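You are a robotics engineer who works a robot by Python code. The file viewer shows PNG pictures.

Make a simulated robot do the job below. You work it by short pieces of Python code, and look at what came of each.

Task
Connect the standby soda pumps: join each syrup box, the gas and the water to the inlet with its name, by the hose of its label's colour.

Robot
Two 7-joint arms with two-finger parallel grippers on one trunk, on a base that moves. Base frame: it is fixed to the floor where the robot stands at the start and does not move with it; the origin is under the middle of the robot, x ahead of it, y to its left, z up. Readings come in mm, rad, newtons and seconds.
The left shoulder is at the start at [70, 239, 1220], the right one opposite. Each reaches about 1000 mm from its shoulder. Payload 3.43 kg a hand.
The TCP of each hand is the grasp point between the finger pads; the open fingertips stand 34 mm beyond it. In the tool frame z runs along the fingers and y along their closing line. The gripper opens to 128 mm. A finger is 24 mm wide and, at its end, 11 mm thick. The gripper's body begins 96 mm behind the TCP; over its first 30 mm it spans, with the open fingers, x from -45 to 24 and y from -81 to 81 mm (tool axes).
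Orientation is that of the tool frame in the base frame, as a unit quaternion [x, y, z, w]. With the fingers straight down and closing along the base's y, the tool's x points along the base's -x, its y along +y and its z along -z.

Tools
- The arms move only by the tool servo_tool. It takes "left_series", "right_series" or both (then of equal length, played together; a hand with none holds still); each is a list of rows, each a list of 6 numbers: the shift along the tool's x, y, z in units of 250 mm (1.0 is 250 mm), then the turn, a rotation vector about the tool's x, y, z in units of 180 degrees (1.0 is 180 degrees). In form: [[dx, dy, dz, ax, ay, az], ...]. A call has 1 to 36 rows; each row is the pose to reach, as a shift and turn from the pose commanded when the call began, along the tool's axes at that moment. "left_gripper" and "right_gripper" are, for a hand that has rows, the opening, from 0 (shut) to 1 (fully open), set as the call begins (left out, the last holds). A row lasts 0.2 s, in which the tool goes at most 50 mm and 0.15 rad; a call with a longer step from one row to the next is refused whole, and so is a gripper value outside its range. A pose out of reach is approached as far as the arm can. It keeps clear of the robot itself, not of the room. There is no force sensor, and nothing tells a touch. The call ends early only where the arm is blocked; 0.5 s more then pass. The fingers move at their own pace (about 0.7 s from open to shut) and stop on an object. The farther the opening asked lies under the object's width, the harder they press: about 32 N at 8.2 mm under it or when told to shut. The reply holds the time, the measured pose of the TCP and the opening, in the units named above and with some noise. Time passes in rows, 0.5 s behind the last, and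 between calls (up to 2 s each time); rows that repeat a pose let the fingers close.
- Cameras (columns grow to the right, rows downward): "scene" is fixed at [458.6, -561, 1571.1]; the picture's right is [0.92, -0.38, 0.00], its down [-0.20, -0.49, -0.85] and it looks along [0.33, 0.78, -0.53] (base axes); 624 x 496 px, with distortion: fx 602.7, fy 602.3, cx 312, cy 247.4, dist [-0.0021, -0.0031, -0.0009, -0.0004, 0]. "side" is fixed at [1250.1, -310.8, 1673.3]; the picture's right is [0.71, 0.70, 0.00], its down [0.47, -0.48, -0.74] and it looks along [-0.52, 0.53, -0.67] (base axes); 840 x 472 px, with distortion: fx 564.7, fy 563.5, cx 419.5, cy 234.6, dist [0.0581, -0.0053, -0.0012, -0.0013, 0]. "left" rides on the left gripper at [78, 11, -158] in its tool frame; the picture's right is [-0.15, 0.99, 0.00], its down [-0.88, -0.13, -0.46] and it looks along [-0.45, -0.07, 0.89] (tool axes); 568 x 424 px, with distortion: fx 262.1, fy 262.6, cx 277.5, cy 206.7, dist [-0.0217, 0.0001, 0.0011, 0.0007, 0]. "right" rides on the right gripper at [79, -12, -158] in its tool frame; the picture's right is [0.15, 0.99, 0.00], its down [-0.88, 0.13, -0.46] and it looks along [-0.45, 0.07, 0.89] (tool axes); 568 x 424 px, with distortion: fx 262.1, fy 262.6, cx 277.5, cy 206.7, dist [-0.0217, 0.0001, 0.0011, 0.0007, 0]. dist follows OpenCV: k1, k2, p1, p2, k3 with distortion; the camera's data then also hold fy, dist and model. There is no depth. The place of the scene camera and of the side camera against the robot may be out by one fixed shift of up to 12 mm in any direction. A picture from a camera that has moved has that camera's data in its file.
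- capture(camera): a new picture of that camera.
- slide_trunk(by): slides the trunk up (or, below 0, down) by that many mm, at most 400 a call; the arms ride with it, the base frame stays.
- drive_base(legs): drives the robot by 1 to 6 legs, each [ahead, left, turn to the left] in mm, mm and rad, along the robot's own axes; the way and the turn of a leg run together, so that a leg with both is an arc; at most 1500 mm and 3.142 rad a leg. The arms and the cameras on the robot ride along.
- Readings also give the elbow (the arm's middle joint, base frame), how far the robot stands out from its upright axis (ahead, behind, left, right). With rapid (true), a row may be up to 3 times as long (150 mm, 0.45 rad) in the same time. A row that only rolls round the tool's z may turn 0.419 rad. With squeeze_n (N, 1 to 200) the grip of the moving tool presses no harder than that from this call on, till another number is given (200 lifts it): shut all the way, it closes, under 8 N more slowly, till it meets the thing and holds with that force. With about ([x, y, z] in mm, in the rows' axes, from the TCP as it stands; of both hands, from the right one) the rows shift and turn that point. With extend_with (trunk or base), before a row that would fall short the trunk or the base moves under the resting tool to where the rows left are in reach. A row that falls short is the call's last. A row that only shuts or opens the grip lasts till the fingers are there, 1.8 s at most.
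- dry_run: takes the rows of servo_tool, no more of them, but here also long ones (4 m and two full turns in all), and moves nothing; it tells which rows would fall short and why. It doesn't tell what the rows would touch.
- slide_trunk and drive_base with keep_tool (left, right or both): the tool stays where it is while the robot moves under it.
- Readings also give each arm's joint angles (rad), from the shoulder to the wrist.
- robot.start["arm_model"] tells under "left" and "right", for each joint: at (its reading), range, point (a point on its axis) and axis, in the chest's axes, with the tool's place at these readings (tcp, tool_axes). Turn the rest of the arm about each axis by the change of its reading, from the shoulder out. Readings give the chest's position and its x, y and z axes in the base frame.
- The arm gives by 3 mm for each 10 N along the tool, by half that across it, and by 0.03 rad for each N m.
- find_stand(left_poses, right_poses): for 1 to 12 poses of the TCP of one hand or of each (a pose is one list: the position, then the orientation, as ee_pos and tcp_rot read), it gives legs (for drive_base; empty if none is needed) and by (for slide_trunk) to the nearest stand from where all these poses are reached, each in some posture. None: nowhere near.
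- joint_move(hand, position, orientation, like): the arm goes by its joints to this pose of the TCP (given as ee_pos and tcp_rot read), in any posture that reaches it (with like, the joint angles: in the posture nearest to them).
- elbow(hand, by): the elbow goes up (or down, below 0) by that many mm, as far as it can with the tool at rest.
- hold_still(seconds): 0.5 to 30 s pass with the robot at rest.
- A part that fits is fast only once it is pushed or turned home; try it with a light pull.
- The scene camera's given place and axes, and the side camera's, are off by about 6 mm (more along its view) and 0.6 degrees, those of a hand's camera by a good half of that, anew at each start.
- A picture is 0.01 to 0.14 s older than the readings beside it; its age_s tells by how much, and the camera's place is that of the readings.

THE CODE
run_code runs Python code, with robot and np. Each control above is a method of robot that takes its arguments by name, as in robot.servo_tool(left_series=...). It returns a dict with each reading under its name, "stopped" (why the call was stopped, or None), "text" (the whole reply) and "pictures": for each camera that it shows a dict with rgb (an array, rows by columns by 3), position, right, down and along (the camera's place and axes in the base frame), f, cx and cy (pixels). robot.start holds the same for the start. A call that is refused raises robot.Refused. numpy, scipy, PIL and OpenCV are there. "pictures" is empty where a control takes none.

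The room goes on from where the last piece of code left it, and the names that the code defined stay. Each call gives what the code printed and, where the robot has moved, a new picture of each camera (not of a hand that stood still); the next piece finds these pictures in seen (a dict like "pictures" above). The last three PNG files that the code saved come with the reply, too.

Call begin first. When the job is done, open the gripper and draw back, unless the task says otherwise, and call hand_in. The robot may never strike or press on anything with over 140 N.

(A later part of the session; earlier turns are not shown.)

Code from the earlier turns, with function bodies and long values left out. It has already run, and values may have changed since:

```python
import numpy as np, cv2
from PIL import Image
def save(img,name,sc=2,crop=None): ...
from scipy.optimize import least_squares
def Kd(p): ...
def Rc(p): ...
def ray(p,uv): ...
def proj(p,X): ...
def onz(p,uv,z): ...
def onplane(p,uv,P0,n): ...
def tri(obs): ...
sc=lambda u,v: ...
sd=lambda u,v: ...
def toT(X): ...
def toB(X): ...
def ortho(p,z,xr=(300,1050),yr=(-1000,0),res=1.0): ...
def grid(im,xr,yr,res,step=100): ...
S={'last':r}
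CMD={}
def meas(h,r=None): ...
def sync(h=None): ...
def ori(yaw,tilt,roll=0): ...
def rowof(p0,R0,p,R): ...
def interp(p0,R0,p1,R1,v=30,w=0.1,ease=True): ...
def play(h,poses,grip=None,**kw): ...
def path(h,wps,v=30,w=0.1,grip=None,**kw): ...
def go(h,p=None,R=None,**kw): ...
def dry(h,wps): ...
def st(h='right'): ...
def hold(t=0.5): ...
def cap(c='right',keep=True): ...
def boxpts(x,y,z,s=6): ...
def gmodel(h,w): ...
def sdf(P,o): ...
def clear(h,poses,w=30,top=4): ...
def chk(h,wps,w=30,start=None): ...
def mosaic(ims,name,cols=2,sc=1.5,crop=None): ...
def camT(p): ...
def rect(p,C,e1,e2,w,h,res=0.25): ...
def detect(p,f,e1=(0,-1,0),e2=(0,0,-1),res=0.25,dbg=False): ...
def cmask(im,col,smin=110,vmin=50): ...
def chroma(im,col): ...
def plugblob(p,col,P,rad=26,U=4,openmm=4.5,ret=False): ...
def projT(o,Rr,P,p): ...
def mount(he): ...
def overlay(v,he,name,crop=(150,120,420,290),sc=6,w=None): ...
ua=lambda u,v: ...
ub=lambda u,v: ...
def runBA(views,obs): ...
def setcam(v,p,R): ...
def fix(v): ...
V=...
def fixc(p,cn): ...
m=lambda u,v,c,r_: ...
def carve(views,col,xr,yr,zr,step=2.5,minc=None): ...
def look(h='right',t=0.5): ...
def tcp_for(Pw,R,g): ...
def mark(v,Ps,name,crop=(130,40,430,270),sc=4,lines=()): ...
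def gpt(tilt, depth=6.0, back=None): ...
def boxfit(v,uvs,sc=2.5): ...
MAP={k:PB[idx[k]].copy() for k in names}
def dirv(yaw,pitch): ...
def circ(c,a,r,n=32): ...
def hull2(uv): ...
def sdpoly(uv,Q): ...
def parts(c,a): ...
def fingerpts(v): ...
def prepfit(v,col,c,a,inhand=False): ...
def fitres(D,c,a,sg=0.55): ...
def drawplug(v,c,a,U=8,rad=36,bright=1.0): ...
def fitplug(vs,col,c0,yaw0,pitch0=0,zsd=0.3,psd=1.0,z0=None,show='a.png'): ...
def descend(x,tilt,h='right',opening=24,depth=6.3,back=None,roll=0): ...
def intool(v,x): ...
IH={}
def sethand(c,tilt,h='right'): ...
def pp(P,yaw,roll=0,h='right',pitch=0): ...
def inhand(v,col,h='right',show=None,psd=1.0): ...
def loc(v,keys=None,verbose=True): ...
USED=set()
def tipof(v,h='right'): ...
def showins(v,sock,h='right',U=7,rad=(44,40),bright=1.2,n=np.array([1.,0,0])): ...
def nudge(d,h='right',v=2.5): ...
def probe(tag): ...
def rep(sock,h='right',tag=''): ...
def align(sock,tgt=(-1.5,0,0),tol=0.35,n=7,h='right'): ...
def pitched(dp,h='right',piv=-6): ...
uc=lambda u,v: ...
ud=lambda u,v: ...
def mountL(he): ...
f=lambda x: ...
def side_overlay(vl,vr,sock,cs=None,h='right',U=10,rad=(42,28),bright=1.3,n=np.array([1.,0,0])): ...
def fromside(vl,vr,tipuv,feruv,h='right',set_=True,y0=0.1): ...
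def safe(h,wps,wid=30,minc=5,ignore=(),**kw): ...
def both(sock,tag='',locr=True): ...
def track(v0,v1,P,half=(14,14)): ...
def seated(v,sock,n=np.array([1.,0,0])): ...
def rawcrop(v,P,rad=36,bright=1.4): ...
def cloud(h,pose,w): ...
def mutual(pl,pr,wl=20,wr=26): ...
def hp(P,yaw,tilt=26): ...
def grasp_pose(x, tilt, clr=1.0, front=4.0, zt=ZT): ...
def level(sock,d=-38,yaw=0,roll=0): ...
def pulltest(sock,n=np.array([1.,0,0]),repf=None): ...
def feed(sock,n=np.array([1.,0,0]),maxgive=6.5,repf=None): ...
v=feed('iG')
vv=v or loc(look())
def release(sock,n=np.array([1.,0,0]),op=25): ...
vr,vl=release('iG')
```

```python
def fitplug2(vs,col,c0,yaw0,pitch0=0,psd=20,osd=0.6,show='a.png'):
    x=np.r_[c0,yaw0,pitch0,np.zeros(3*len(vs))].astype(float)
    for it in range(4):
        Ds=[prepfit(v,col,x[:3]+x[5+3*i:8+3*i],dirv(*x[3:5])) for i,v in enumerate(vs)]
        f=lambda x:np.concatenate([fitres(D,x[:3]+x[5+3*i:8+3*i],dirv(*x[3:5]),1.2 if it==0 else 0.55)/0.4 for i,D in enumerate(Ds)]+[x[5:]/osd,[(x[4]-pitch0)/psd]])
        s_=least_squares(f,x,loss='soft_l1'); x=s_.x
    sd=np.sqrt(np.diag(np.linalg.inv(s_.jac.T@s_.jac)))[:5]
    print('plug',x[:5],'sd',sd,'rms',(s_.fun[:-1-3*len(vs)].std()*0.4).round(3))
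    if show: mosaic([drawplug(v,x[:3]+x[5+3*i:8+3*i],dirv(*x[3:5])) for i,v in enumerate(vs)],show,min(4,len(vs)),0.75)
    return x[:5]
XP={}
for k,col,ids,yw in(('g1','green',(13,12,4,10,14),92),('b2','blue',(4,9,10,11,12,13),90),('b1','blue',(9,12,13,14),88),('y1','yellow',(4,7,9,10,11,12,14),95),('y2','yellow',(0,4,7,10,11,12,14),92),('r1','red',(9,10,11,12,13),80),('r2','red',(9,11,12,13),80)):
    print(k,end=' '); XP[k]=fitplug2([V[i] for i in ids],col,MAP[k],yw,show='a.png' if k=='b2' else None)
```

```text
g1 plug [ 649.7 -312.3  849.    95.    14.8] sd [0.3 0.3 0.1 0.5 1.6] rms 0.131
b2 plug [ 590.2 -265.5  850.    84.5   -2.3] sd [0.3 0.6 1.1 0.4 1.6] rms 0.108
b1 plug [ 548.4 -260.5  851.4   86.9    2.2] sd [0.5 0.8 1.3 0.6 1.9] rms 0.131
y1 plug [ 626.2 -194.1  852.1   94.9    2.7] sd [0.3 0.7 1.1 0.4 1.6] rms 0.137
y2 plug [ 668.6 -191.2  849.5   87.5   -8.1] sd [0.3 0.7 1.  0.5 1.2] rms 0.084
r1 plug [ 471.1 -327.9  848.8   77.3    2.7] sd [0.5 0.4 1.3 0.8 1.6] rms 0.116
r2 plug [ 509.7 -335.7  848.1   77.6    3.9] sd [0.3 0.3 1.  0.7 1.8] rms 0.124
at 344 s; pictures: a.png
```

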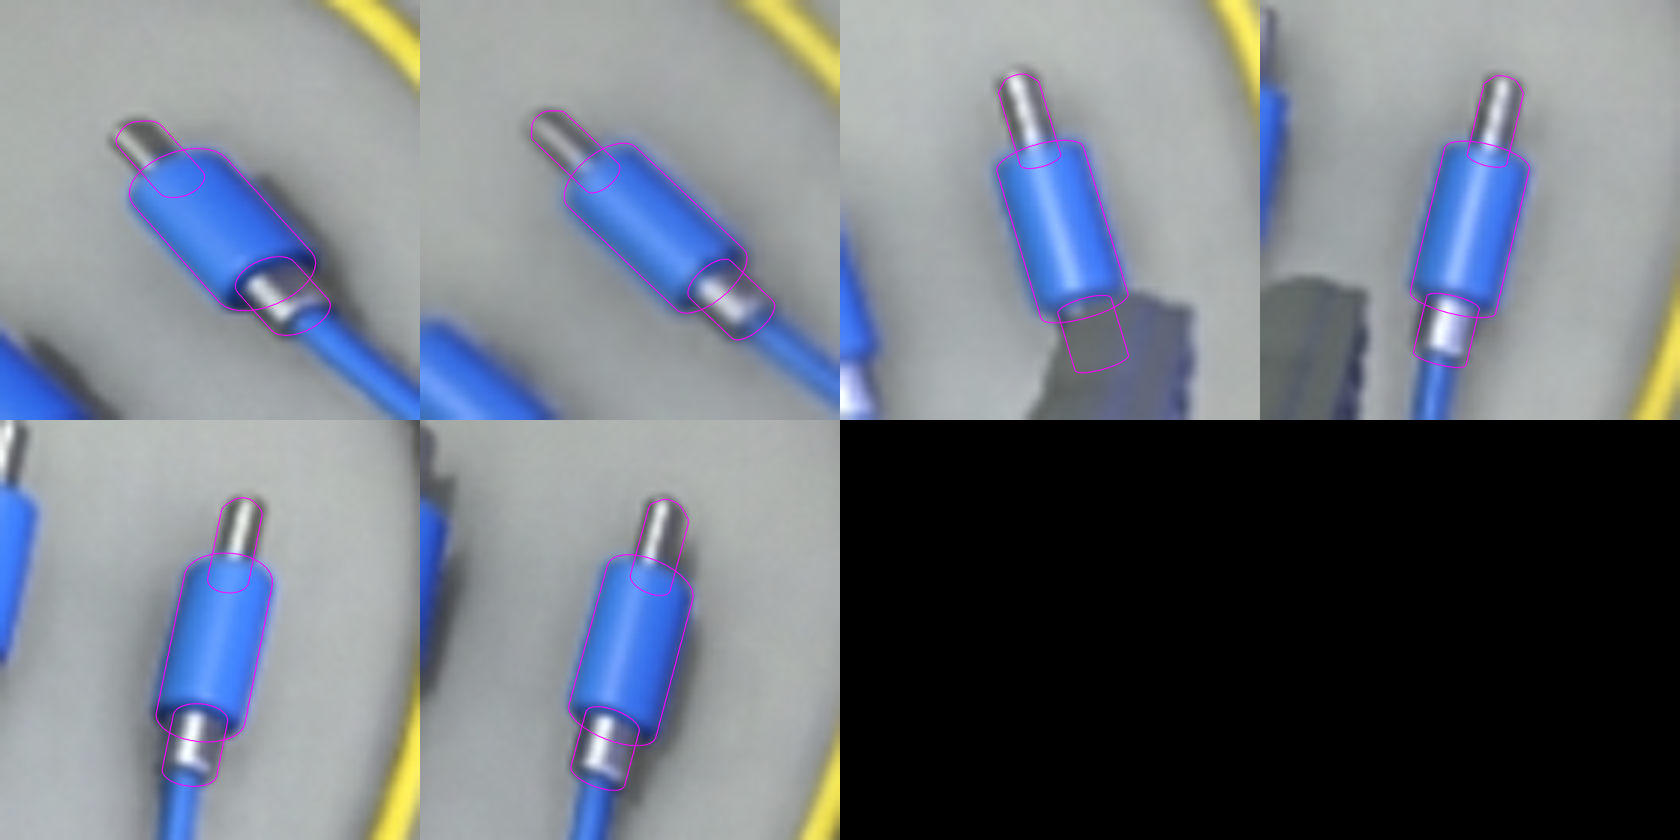

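```python
LPARK=([520,0,1170],ori(-80,30))
safe('left',[([650,-380,1060],ori(-72,40)),LPARK],22); st('left')
x=XP['b2'].copy(); x[2]=849.7; x[4]=0
pg,R,g,dep=grasp_pose(x,21); print(g,dep)
p0,R0=CMD['right']
wps=[(p0+[0,45,50],R0),([690,-560,1020],ori(20,22)),([610,-380,980],ori(70,22)),(pg+[0,-10,35],R)]
print(mutual(CMD['left'],wps[-1]))
safe('right',wps,26,grip=26/128); vr=look(); st()
x=fitplug([vr],'blue',x[:3],x[3],pitch0=0,psd=1)
```

```text
[('body-tonic', 77.8), ('finger-table', 97.0), ('finger-pump', 104.1), ('finger-tonic', 105.5)]
left pos [ 518.9   -1.  1171.2] err [-1.1 -1.   1.2] rerr [-0.0, -0.24, 0.2] w 21.9 q [2.059, 1.382, -1.745, 1.717, -0.981, 1.585, -1.009] elb [ 179.6  183.4 1274.1] t 350.6
[ 2.8  0.  32.7] 6.500000000000023
220.6
[('finger-pump', 22.8), ('body-juice', 33.4), ('finger-supply', 34.3), ('finger-table', 36.0)]
right pos [ 586.5 -287.1  913.5] err [-2.2  2.7 -0.7] rerr [0.09, 0.01, 0.12] w 26.4 q [1.656, 0.044, -1.939, 1.58, -1.515, 0.838, 0.072] elb [ 531.4 -690.5 1258.3] t 358.2
plug [ 588.9 -264.9  849.8   83.4   -0.1] rms 0.183
at 358 s; pictures: scene, right, left, side, a.png
```

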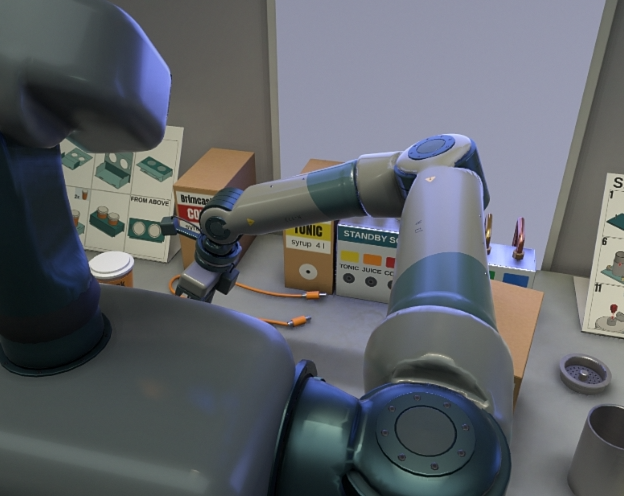

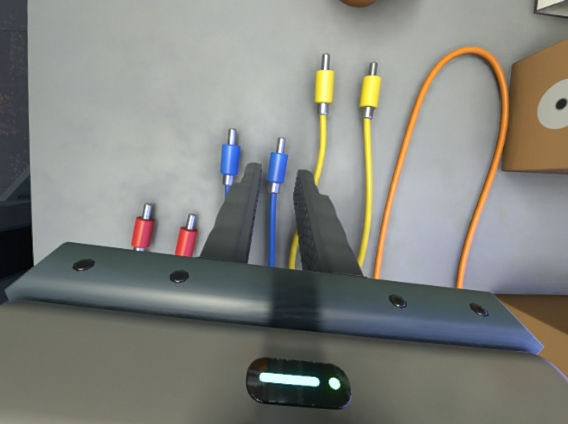

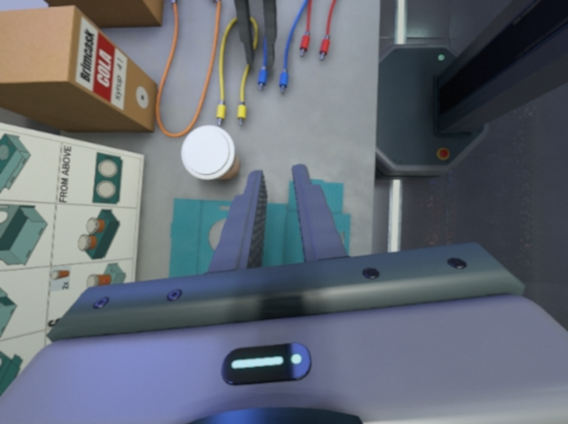

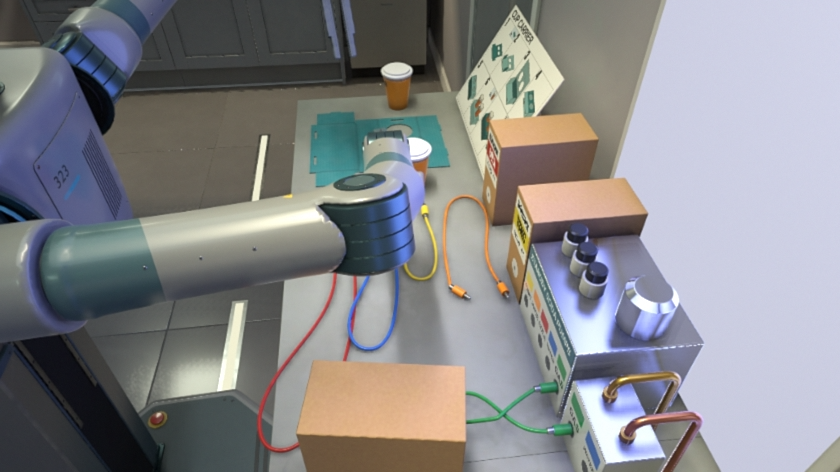

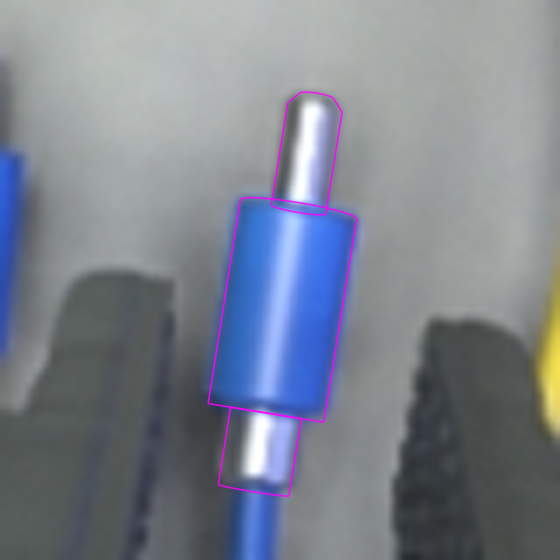

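```python
def pick(col,x,tilt,h='right',op=24,clr=0.8,front=4.0):
    z0,p0=x[2],x[4]; F=lambda v,x:fitplug([v],col,x[:3],x[3],pitch0=p0,psd=0.5,zsd=0.2,z0=z0,show=None)
    pg,R,g,dep=grasp_pose(x,tilt,clr,front); v=look(h); e=v['tool'][0]-CMD[h][0]
    safe(h,[(pg+[0,0,14]-e,R)],op,grip=op/128,v=10,w=0.07); v=look(h); x=F(v,x); e2=v['tool'][0]-CMD[h][0]; e=np.r_[e2[:2],(e[2]+e2[2])/2]
    pg,R,g,dep=grasp_pose(x,tilt,clr,front); go(h,pg-e,R,v=5); v1=look(h); x1=F(v1,x); c,a=intool(v1,x1); print(' before close',c,'want',g)
    if abs(c[1])>3 or np.linalg.norm(c-g)>4: raise RuntimeError('plug not where expected')
    play(h,[CMD[h]]*4,grip=0); v2=look(h); x2=F(v2,x1); c2,_=intool(v2,x2); print(' closed',c2,'w',v2['w'])
    sethand([c2[0],0.1,(c[2]+c2[2])/2],tilt,h)
    mosaic([drawplug(v1,x1[:3],dirv(*x1[3:])),drawplug(v2,v2['tool'][0]+v2['tool'][1]@IH[h]['c'],v2['tool'][1]@IH[h]['a'])],'a.png',2,0.8)
    return x2
x=pick('blue',x,21)
safe('right',[pp(x[:3]+[0,0,40],x[3]),pp([610,-380,1080],60)],15,ignore=('finger-table',),v=16); vr=look(); st(); vl=fix(cap('left'))
save(vl['rgb'],'b.png',2)
```

```text
[('finger-table', 14.9), ('body-table', 124.5), ('finger-cup', 125.9), ('cam-cup', 143.5)]
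plug [ 589.7 -264.6  849.8   83.4   -0.1] rms 0.186
plug [ 590.2 -264.8  849.8   83.2   -0.1] rms 0.19
 before close [ 3.7 -0.  33.2] want [ 2.9  0.  32.5]
plug [ 590.3 -265.8  849.7   84.4   -0.1] rms 0.214
 closed [ 3.8  0.2 32.6] w 14.4
[('finger-table', 14.1), ('body-table', 123.7), ('finger-cup', 124.0), ('cam-cup', 141.8)]
right pos [ 600.2 -392.3 1110.2] err [-2.   0.9  0.8] rerr [-0.01, 0.1, 0.29] w 14.4 q [1.981, 0.297, -1.822, 1.833, -1.395, 1.028, 0.492] elb [ 490.8 -800.1 1392.5] t 371.0
at 371 s; pictures: scene, right, side, a.png, b.png
```

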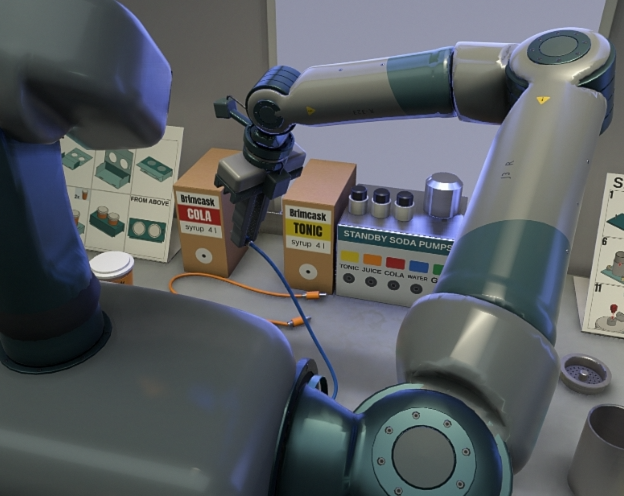

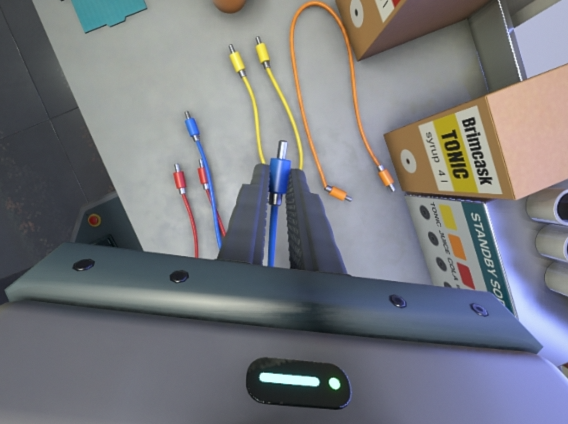

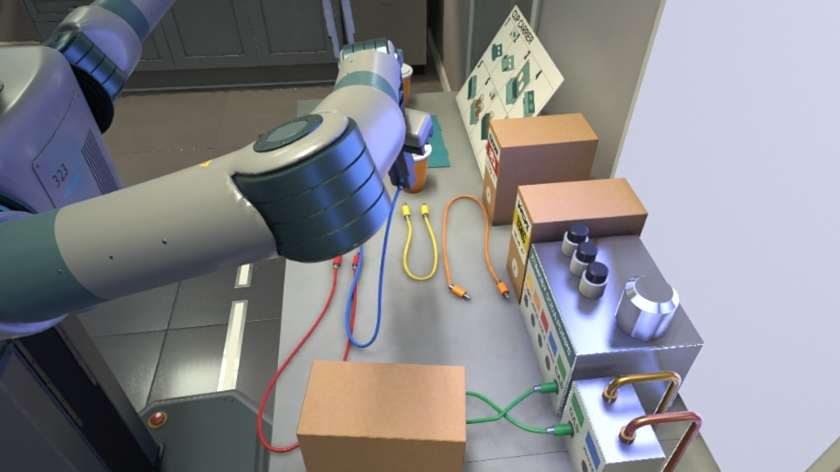

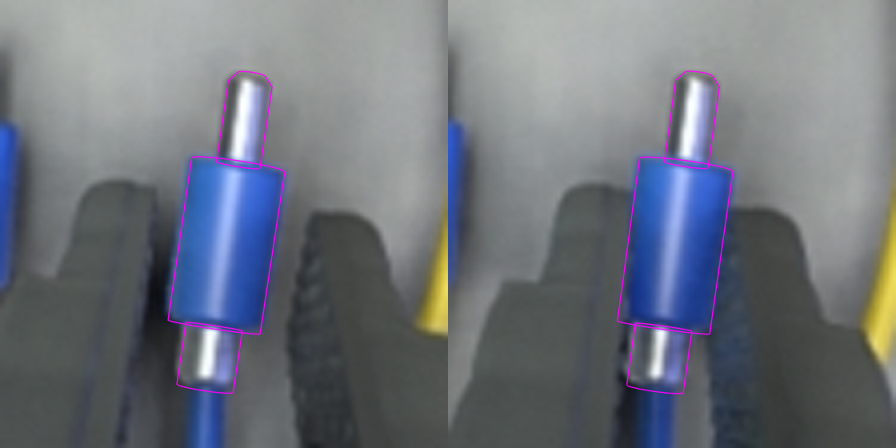

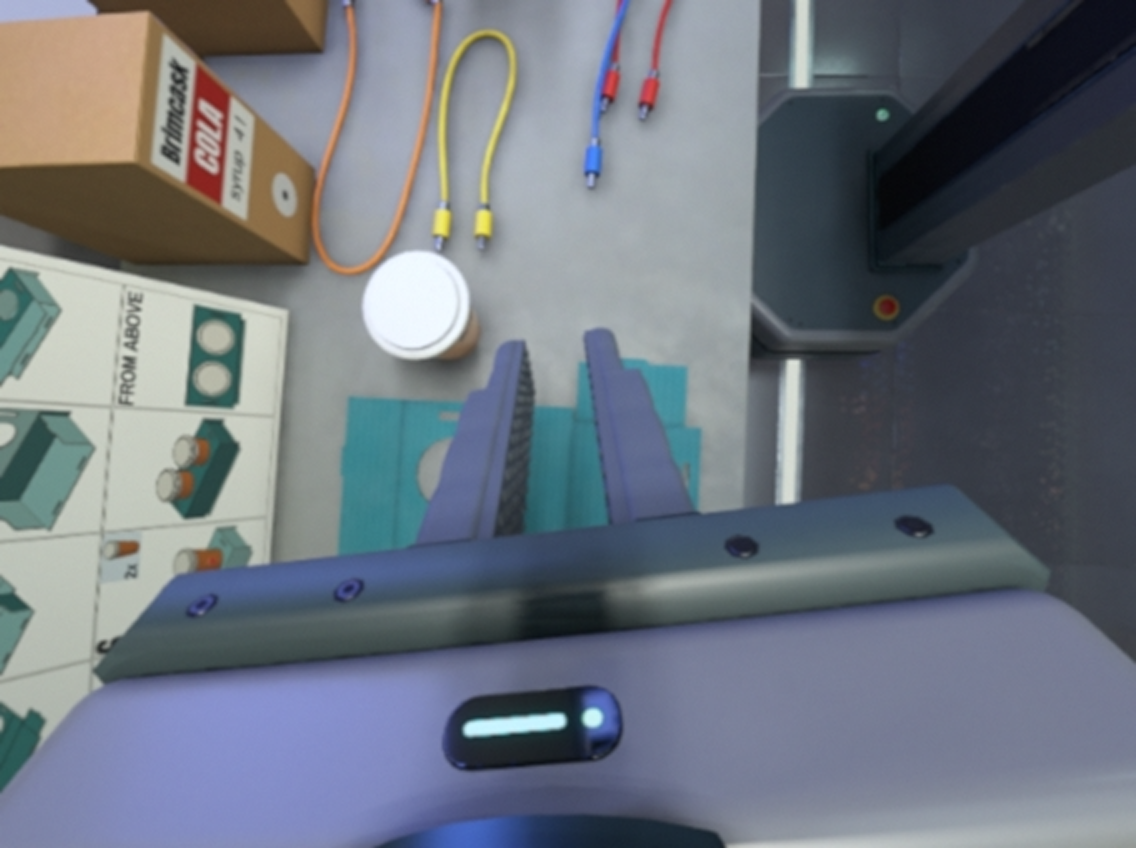

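```python
safe('right',[pp([660,-560,1120],25),pp([740,-720,1040],0)],15,v=16); vr=look(); st(); s1=cap('side',False); c1=cap('scene',False)
save(s1['rgb'],'a.png',2.5,(230,170,640,472))
```

```text
[('finger-juice', 68.4), ('finger-pump', 73.3), ('body-juice', 95.9), ('finger-supply', 102.4)]
right pos [ 724.4 -720.5 1067.7] err [-0.3 -0.6 -1.7] rerr [-0.03, 0.12, 0.17] w 14.4 q [2.047, 0.73, -2.112, 1.78, -1.593, 1.105, 1.063] elb [ 419.6 -972.1 1373.9] t 378.3
at 378 s; pictures: scene, right, side, a.png
```

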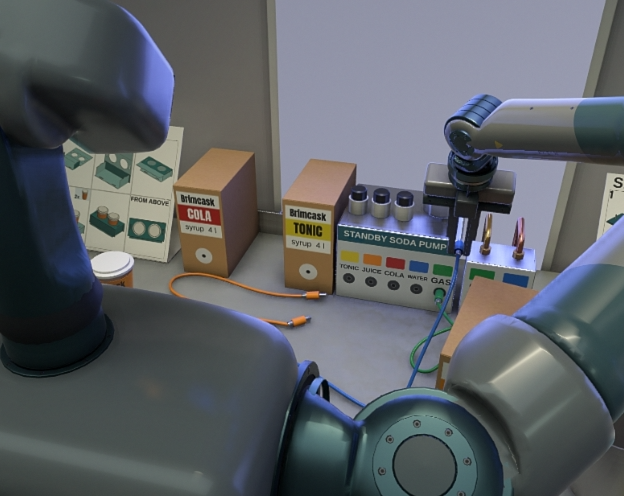

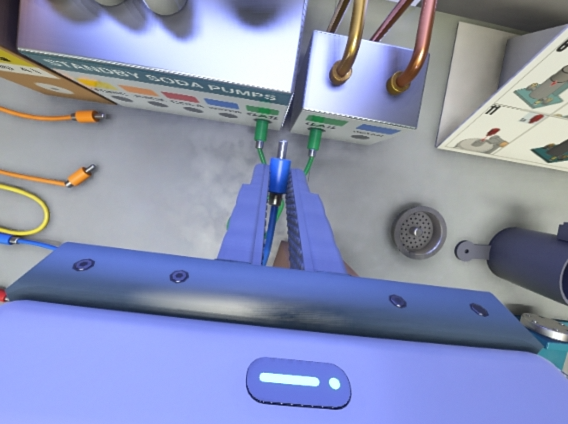

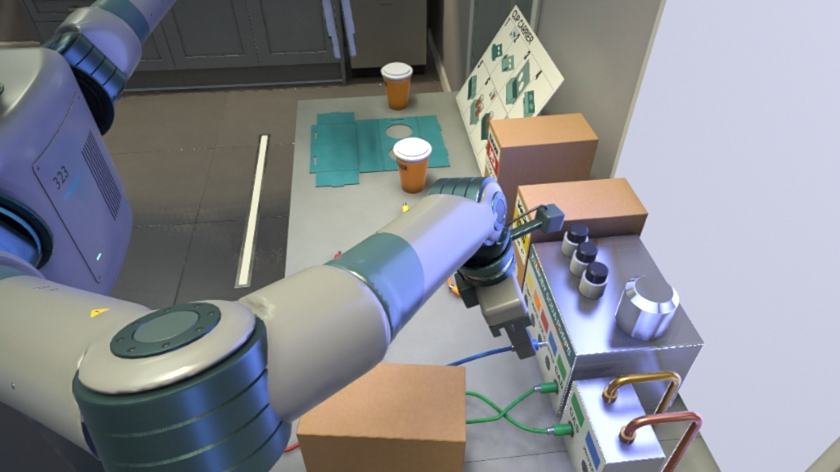

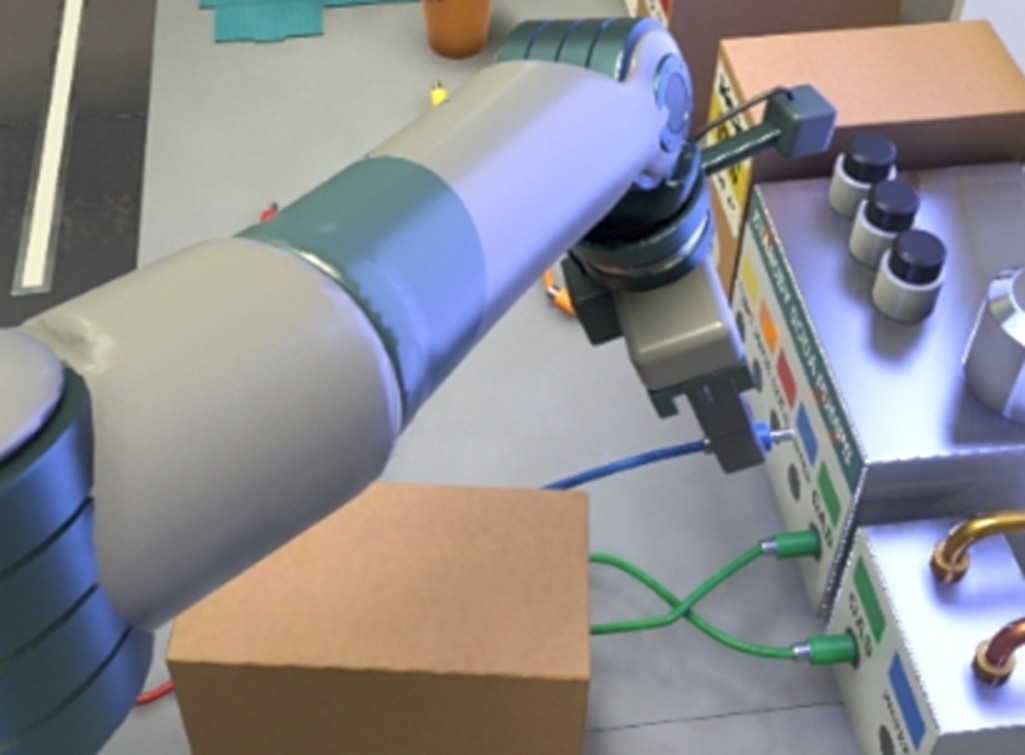

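```python
S0=MAP['oW']
safe('right',[pp([772,-800,960],0),pp(S0+[-38,0,25],0),pp(S0+[-38,0,0],0)],15,v=10,w=0.07)
wps=[([600,-300,1100],ori(-72,35)),([660,-480,1020],ori(-70,45)),([690,-610,965],ori(-72,52))]
print([mutual(w_,CMD['right'],22,15) for w_ in wps])
safe('left',wps,22); st('left')
vr,vl,e=both('oW')
Image.fromarray(side_overlay(vl,vr,'oW')).save('a.png'); Image.fromarray(showins(vr,'oW')).save('b.png')
```

```text
[('body-juice', 14.3), ('wrist-juice', 24.1), ('finger-supply', 30.6), ('finger-table', 38.5)]
[427.7, 233.1, 107.1]
[('body-pump', 71.0), ('body-tonic', 73.5), ('finger-pump', 91.0), ('finger-table', 92.4)]
left pos [ 688.7 -615.4  966.6] err [-1.3 -5.4  1.6] rerr [0.06, 0.26, -0.06] w 21.9 q [1.566, 0.271, -1.876, 1.587, -1.651, 0.358, 0.084] elb [ 503.2 -139.1 1216. ] t 391.7
 tip-sock [-9.89, -1.78, 1.25] give [0.9, -1.9, 1.4] rot [0.05, 0.14, 0.07] w 14.4
at 392 s; pictures: scene, right, left, side, a.png, b.png
```

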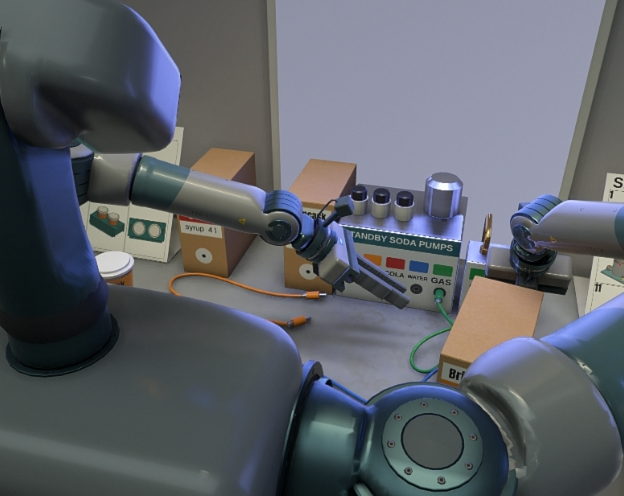

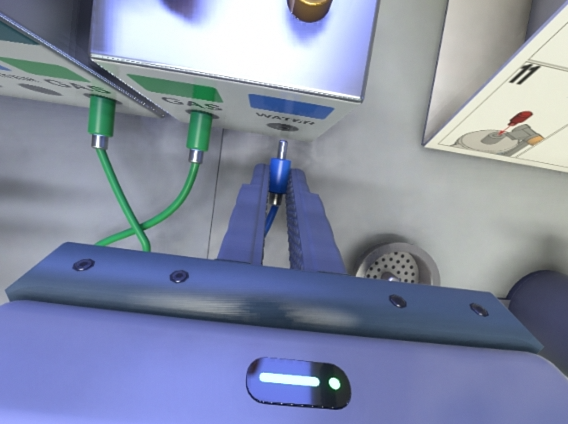

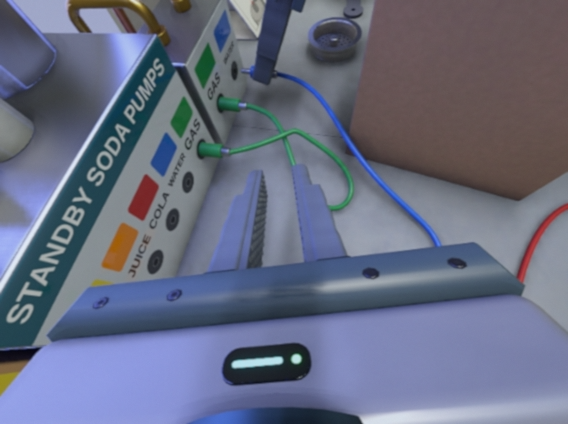

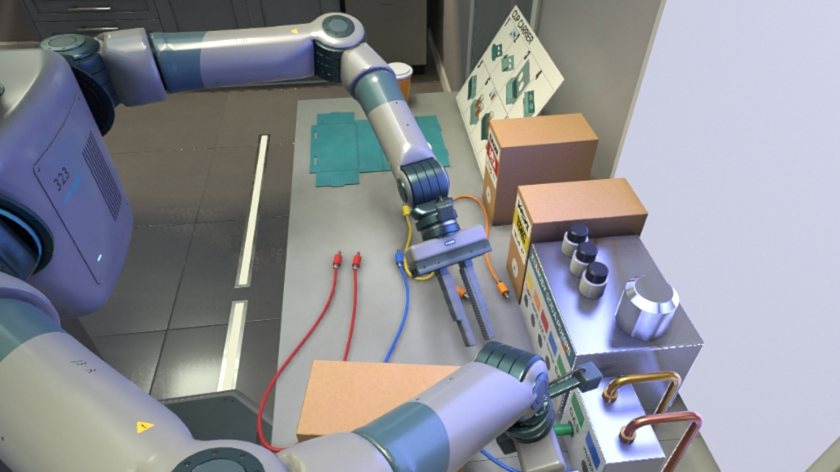

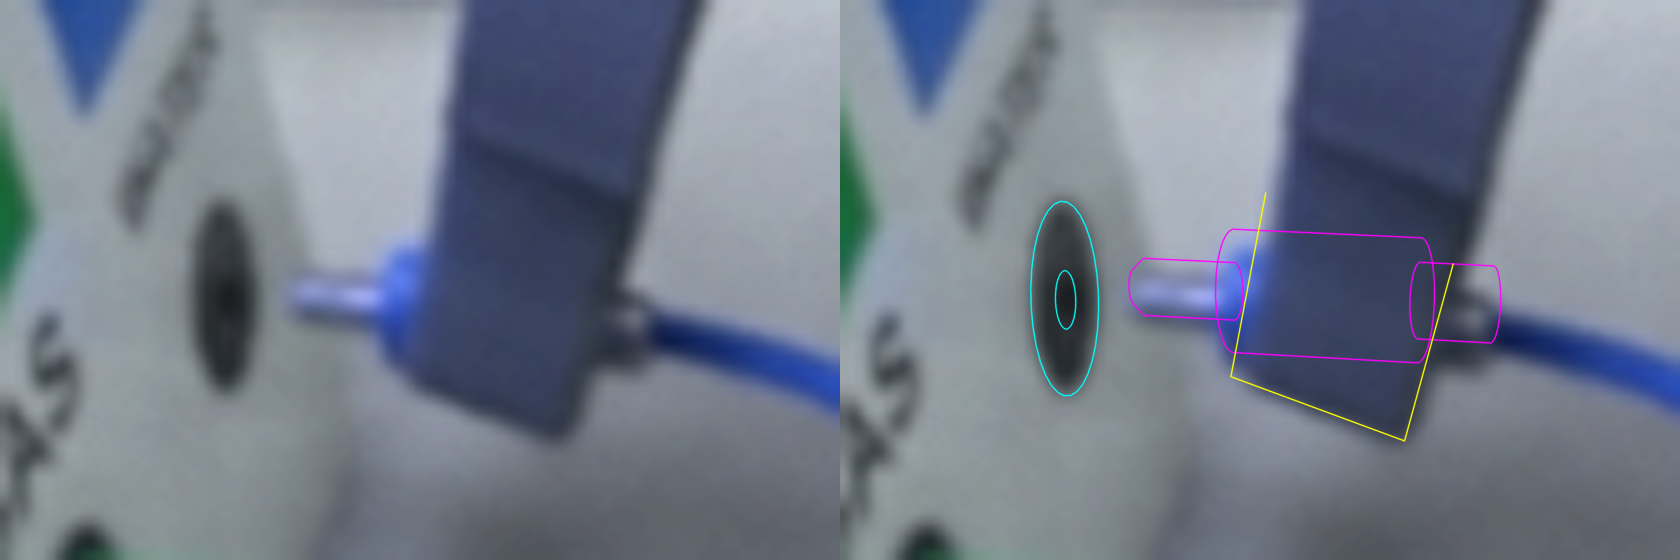

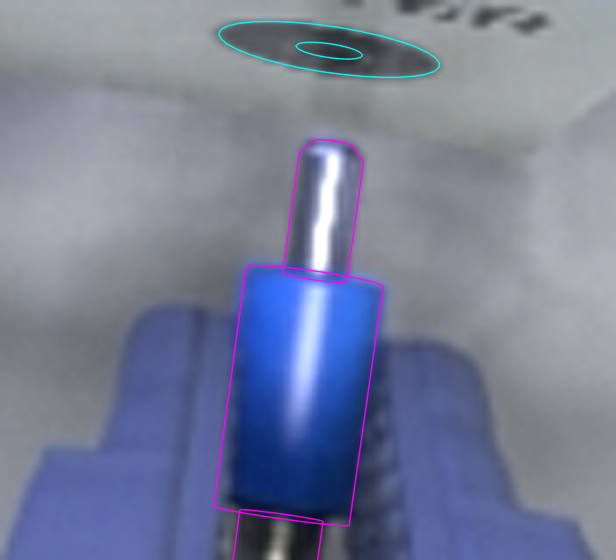

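```python
fromside(vl,vr,(289,297),(660,332))
level('oW',-33); align('oW',(-2.2,0,0),tol=0.35); vr,vl,e=both('oW'); i1=side_overlay(vl,vr,'oW'); j1=showins(vr,'oW')
v=feed('oW')
vv=v or loc(look()); vl=loc(fix(cap('left')),verbose=False); Image.fromarray(np.vstack([i1,side_overlay(vl,vv,'oW')])).save('a.png'); mosaic([j1,showins(vv,'oW')],'b.png',2,1)
```

```text
tip [29.8  0.1 44.8] fer [-19.8   0.1  28.4] L 52.2 tilt 18.3 c [ 3.   0.1 35.9]
  al tip-sock [-7.33, 1.9, -0.04] give [-0.8, -0.1, 1.3] rot [0.18, -0.01, 0.05] w 14.4
  al tip-sock [-0.6, 0.8, 0.26] give [1.4, 0.2, 1.6] rot [0.21, 0.04, 0.05] w 14.4
  al tip-sock [-2.07, -0.22, -0.05] give [1.3, -0.2, 1.4] rot [0.2, -0.03, 0.05] w 14.4
 tip-sock [-2.07, -0.32, -0.15] give [1.3, -0.3, 1.4] rot [0.21, -0.03, 0.04] w 14.4
start tip-sock [-2.11, -0.12, -0.16] give [1.3, -0.1, 1.3] rot [0.21, -0.03, 0.05] w 14.4
entry tip-sock [1.66, 0.75, 0.49] give [-0.5, 0.8, 2.0] rot [0.18, 0.05, 0.08] w 14.4
wiggle tip-sock [2.38, 0.5, -0.44] give [-0.5, 0.9, 1.4] rot [0.26, -0.08, 0.2] w 14.4
push tip-sock [7.38, 0.9, 0.7] give [-2.3, 1.5, 2.7] rot [0.1, 0.17, 0.07] w 14.4
   give 3.6
push tip-sock [11.5, 0.74, -0.16] give [-3.0, 1.2, 2.0] rot [0.32, 0.44, 0.11] w 14.4
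   give 4.3
push tip-sock [13.34, 0.73, -0.65] give [-4.1, 1.1, 1.7] rot [0.29, 0.67, 0.28] w 14.4
   give 5.4
push tip-sock [12.85, 0.08, 0.03] give [-6.4, 0.5, 2.5] rot [0.17, 0.9, 0.2] w 14.4
   give 7.7
at 409 s; pictures: scene, right, side, a.png, b.png
```

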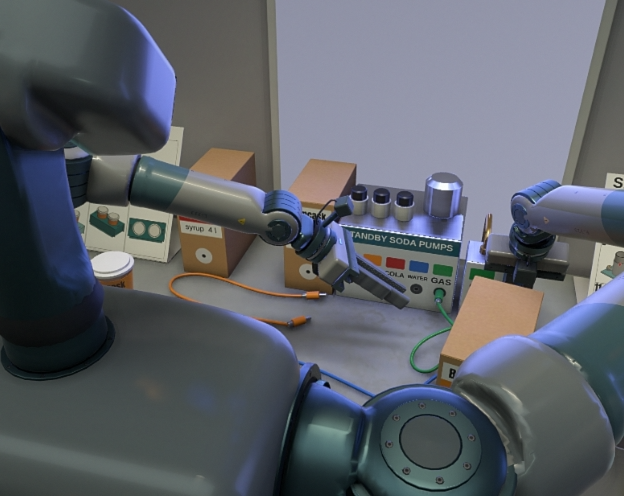

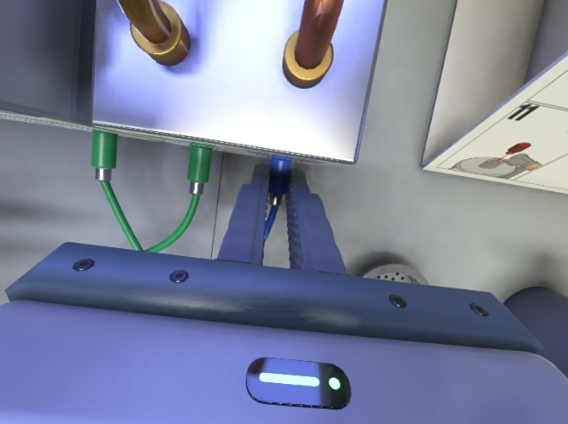

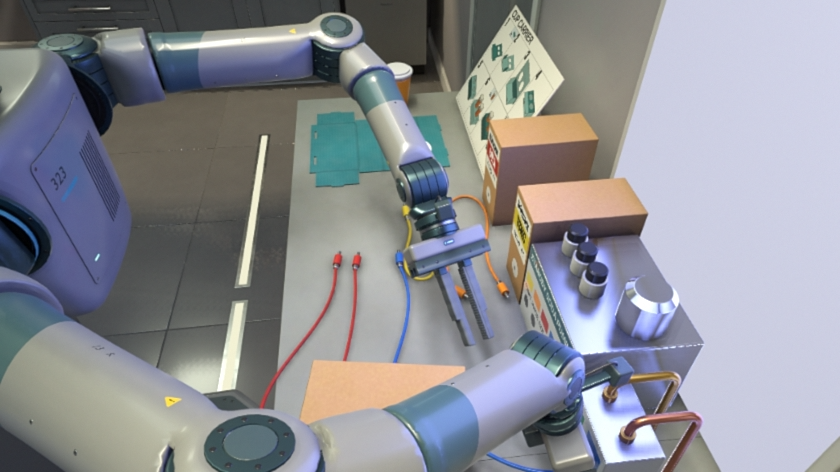

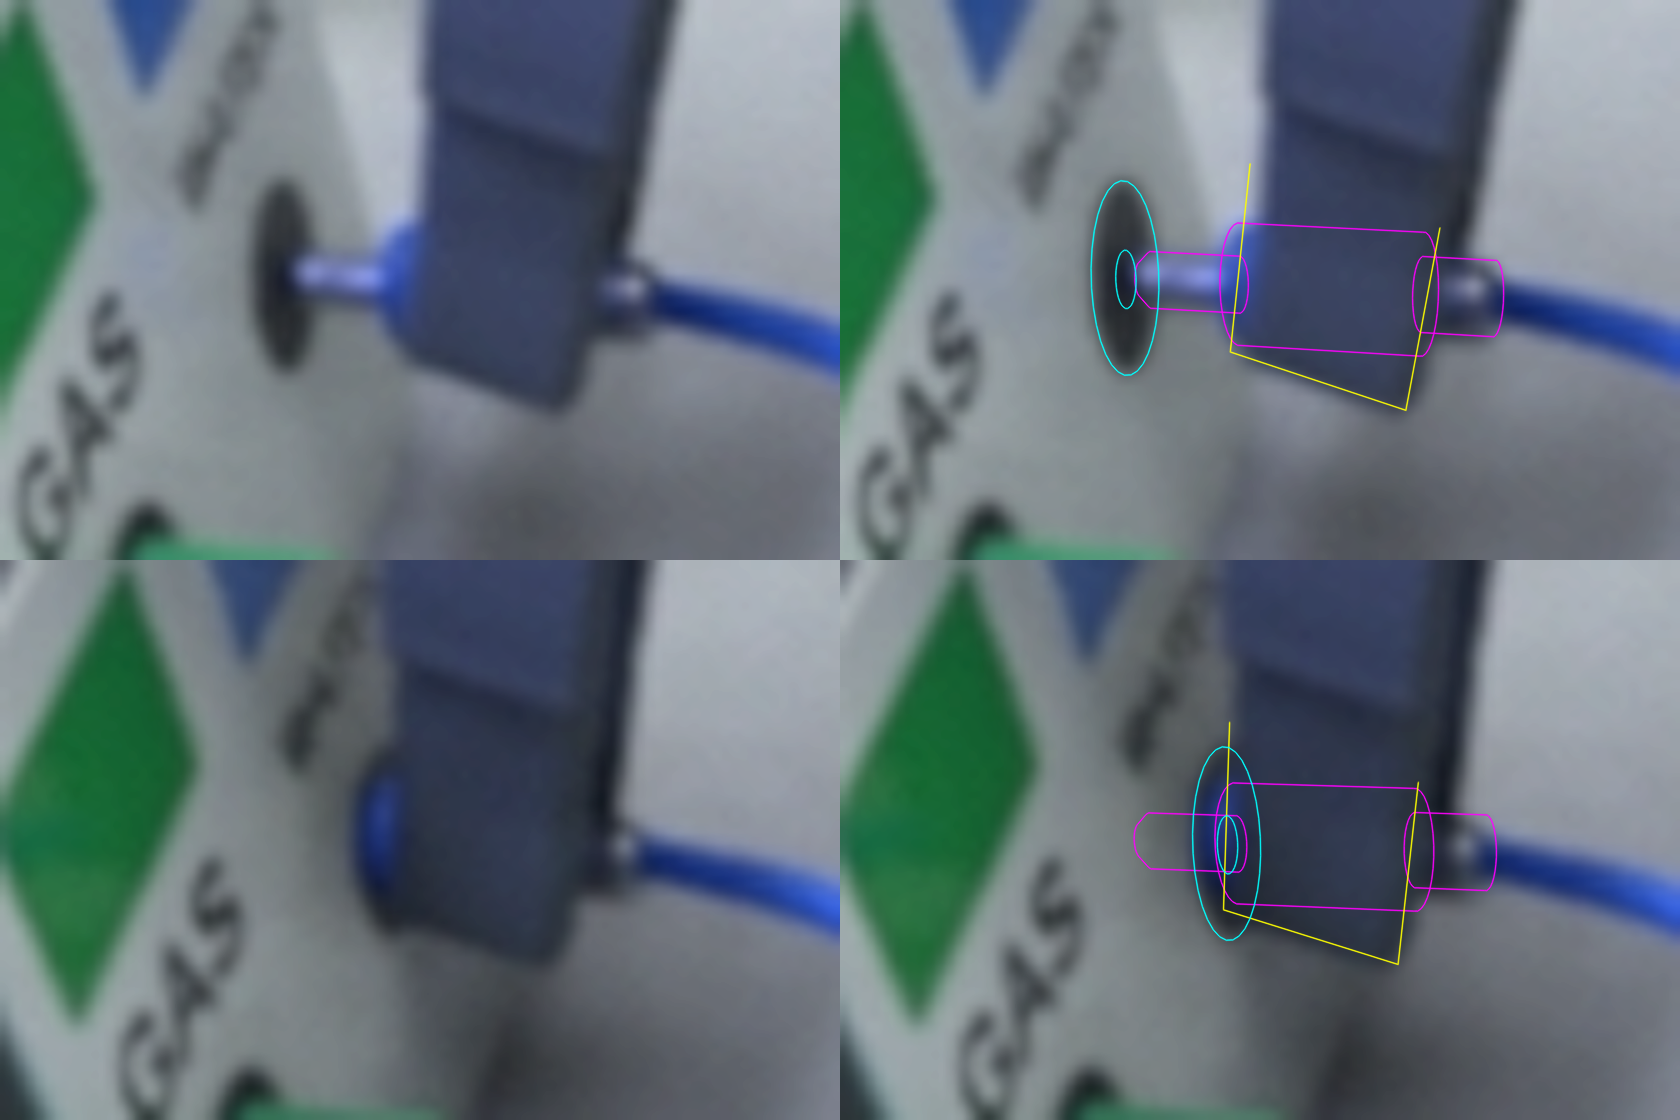

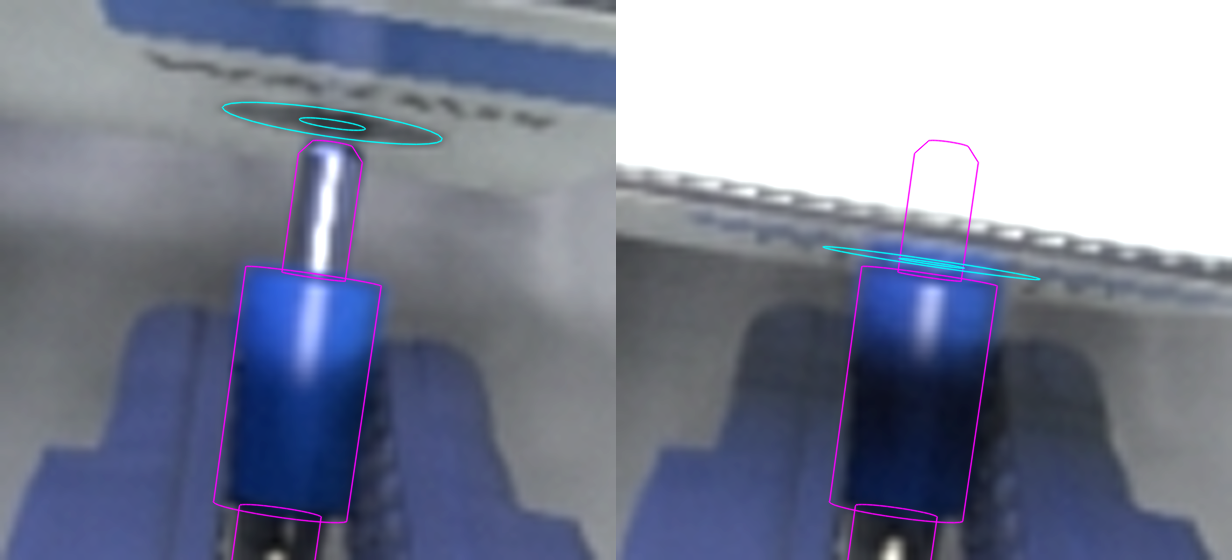

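```python
def pulltest(sock,n=np.array([1.,0,0]),repf=None):
    repf=repf or rep
    v,e,gv,b=S['home']; l0=fix(cap('left',False)); Pf=MAP[sock]-n*34
    nudge(-n*(gv+0.2),v=2.5); v,e1=repf(sock,tag='relax'); l1=fix(cap('left',False)); nudge(-n*1.8,v=1); v,e2=repf(sock,tag='pull'); l2=fix(cap('left',False))
    print('pull give',round(float((v['tool'][0]-CMD['right'][0])@n-b),1),'plug moved (left cam): relax',track(l0,l1,Pf,(9,12)),'pull',track(l0,l2,Pf,(9,12)))
    nudge(n*6,v=2); v,e3=repf(sock,tag='reseat'); nudge(-n*4.2,v=2.2)
pulltest('oW'); vr,vl=release('oW')
```

```text
relax tip-sock [12.27, 0.02, -0.74] give [0.4, 0.4, 1.1] rot [0.33, -0.02, 0.22] w 14.4
pull tip-sock [13.66, 0.25, 0.17] give [3.3, 0.8, 1.8] rot [0.15, -0.38, 0.1] w 14.4
pull give 2.1 plug moved (left cam): relax ([-0.31, 0.0, 0.05], 0.99) pull ([-0.28, 0.0, -0.42], 1.0)
reseat tip-sock [12.5, 0.63, -0.38] give [-3.4, 1.0, 1.8] rot [0.19, 0.4, 0.33] w 14.4
at 421 s; pictures: scene, right, side, a.png
```

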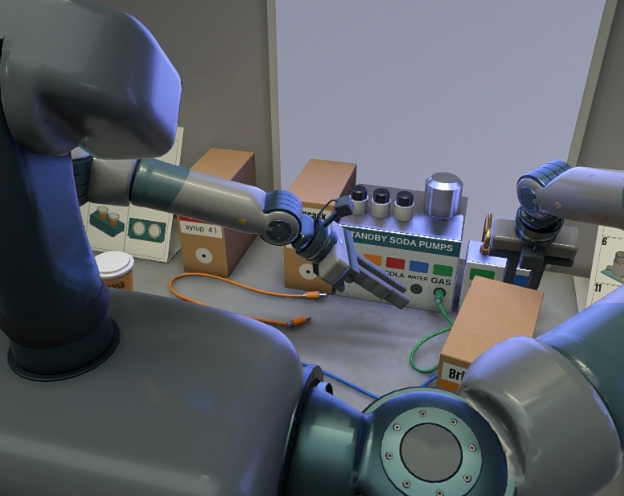

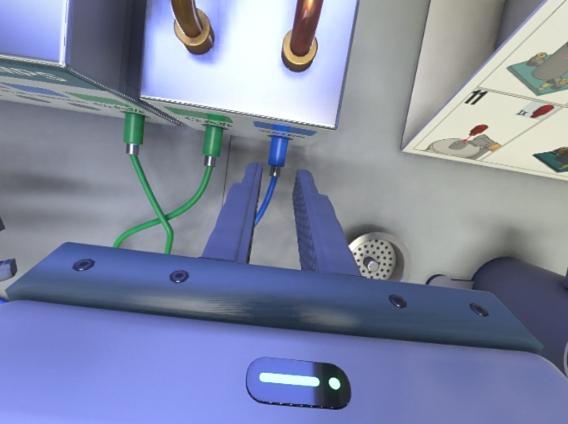

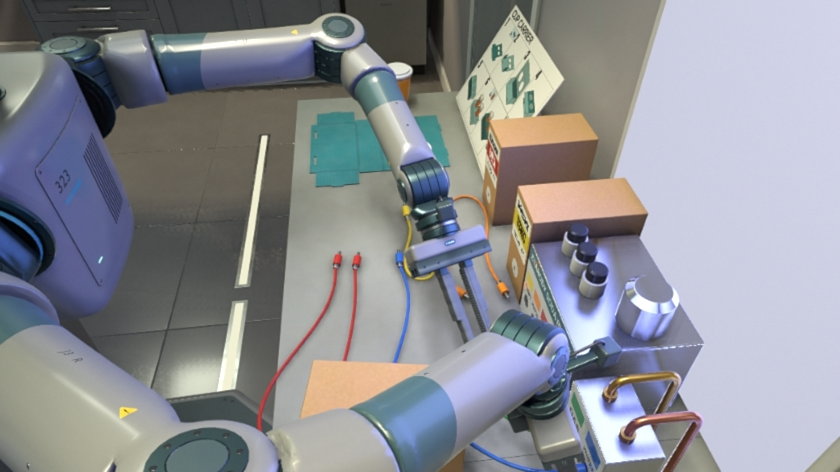

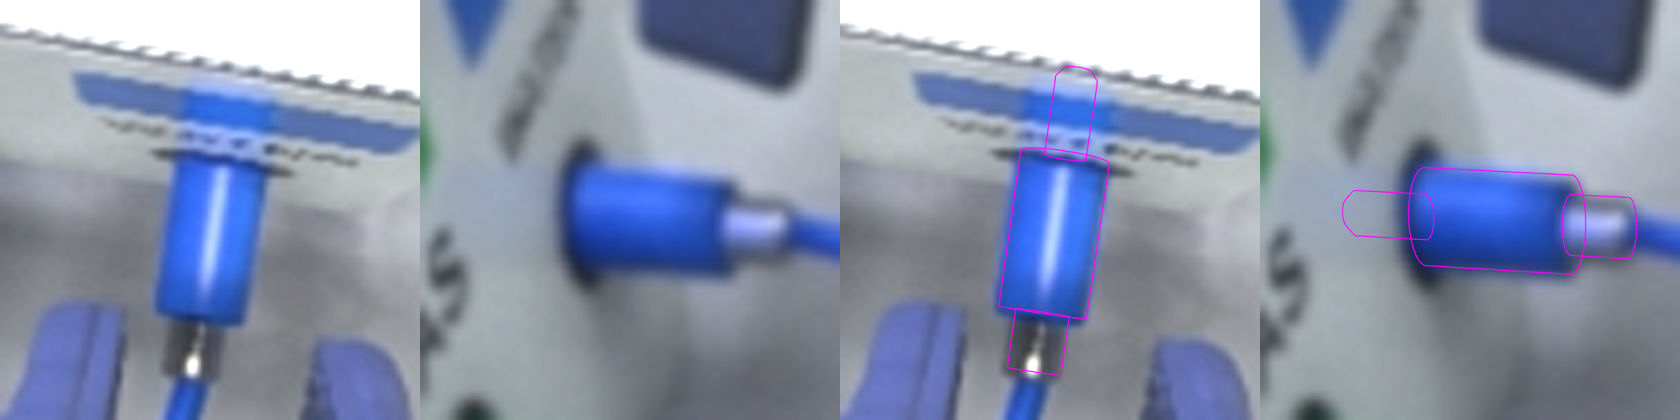

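```python
safe('left',[([660,-480,1020],ori(-70,45)),([600,-300,1100],ori(-72,35)),LPARK],22)
p0,R0=CMD['right']
safe('right',[(p0+[0,20,70],R0),([730,-620,1040],ori(10,22)),([620,-480,1000],ori(40,35))],26); va=look()
save(va['rgb'],'a.png',2.5,(0,0,568,300))
```

```text
[('body-tonic', 73.5), ('body-pump', 75.5), ('finger-pump', 94.0), ('finger-table', 97.7)]
[('finger-supply', 28.1), ('finger-pump', 39.2), ('body-juice', 43.8), ('finger-pipes', 66.1)]
at 435 s; pictures: scene, right, left, side, a.png
```

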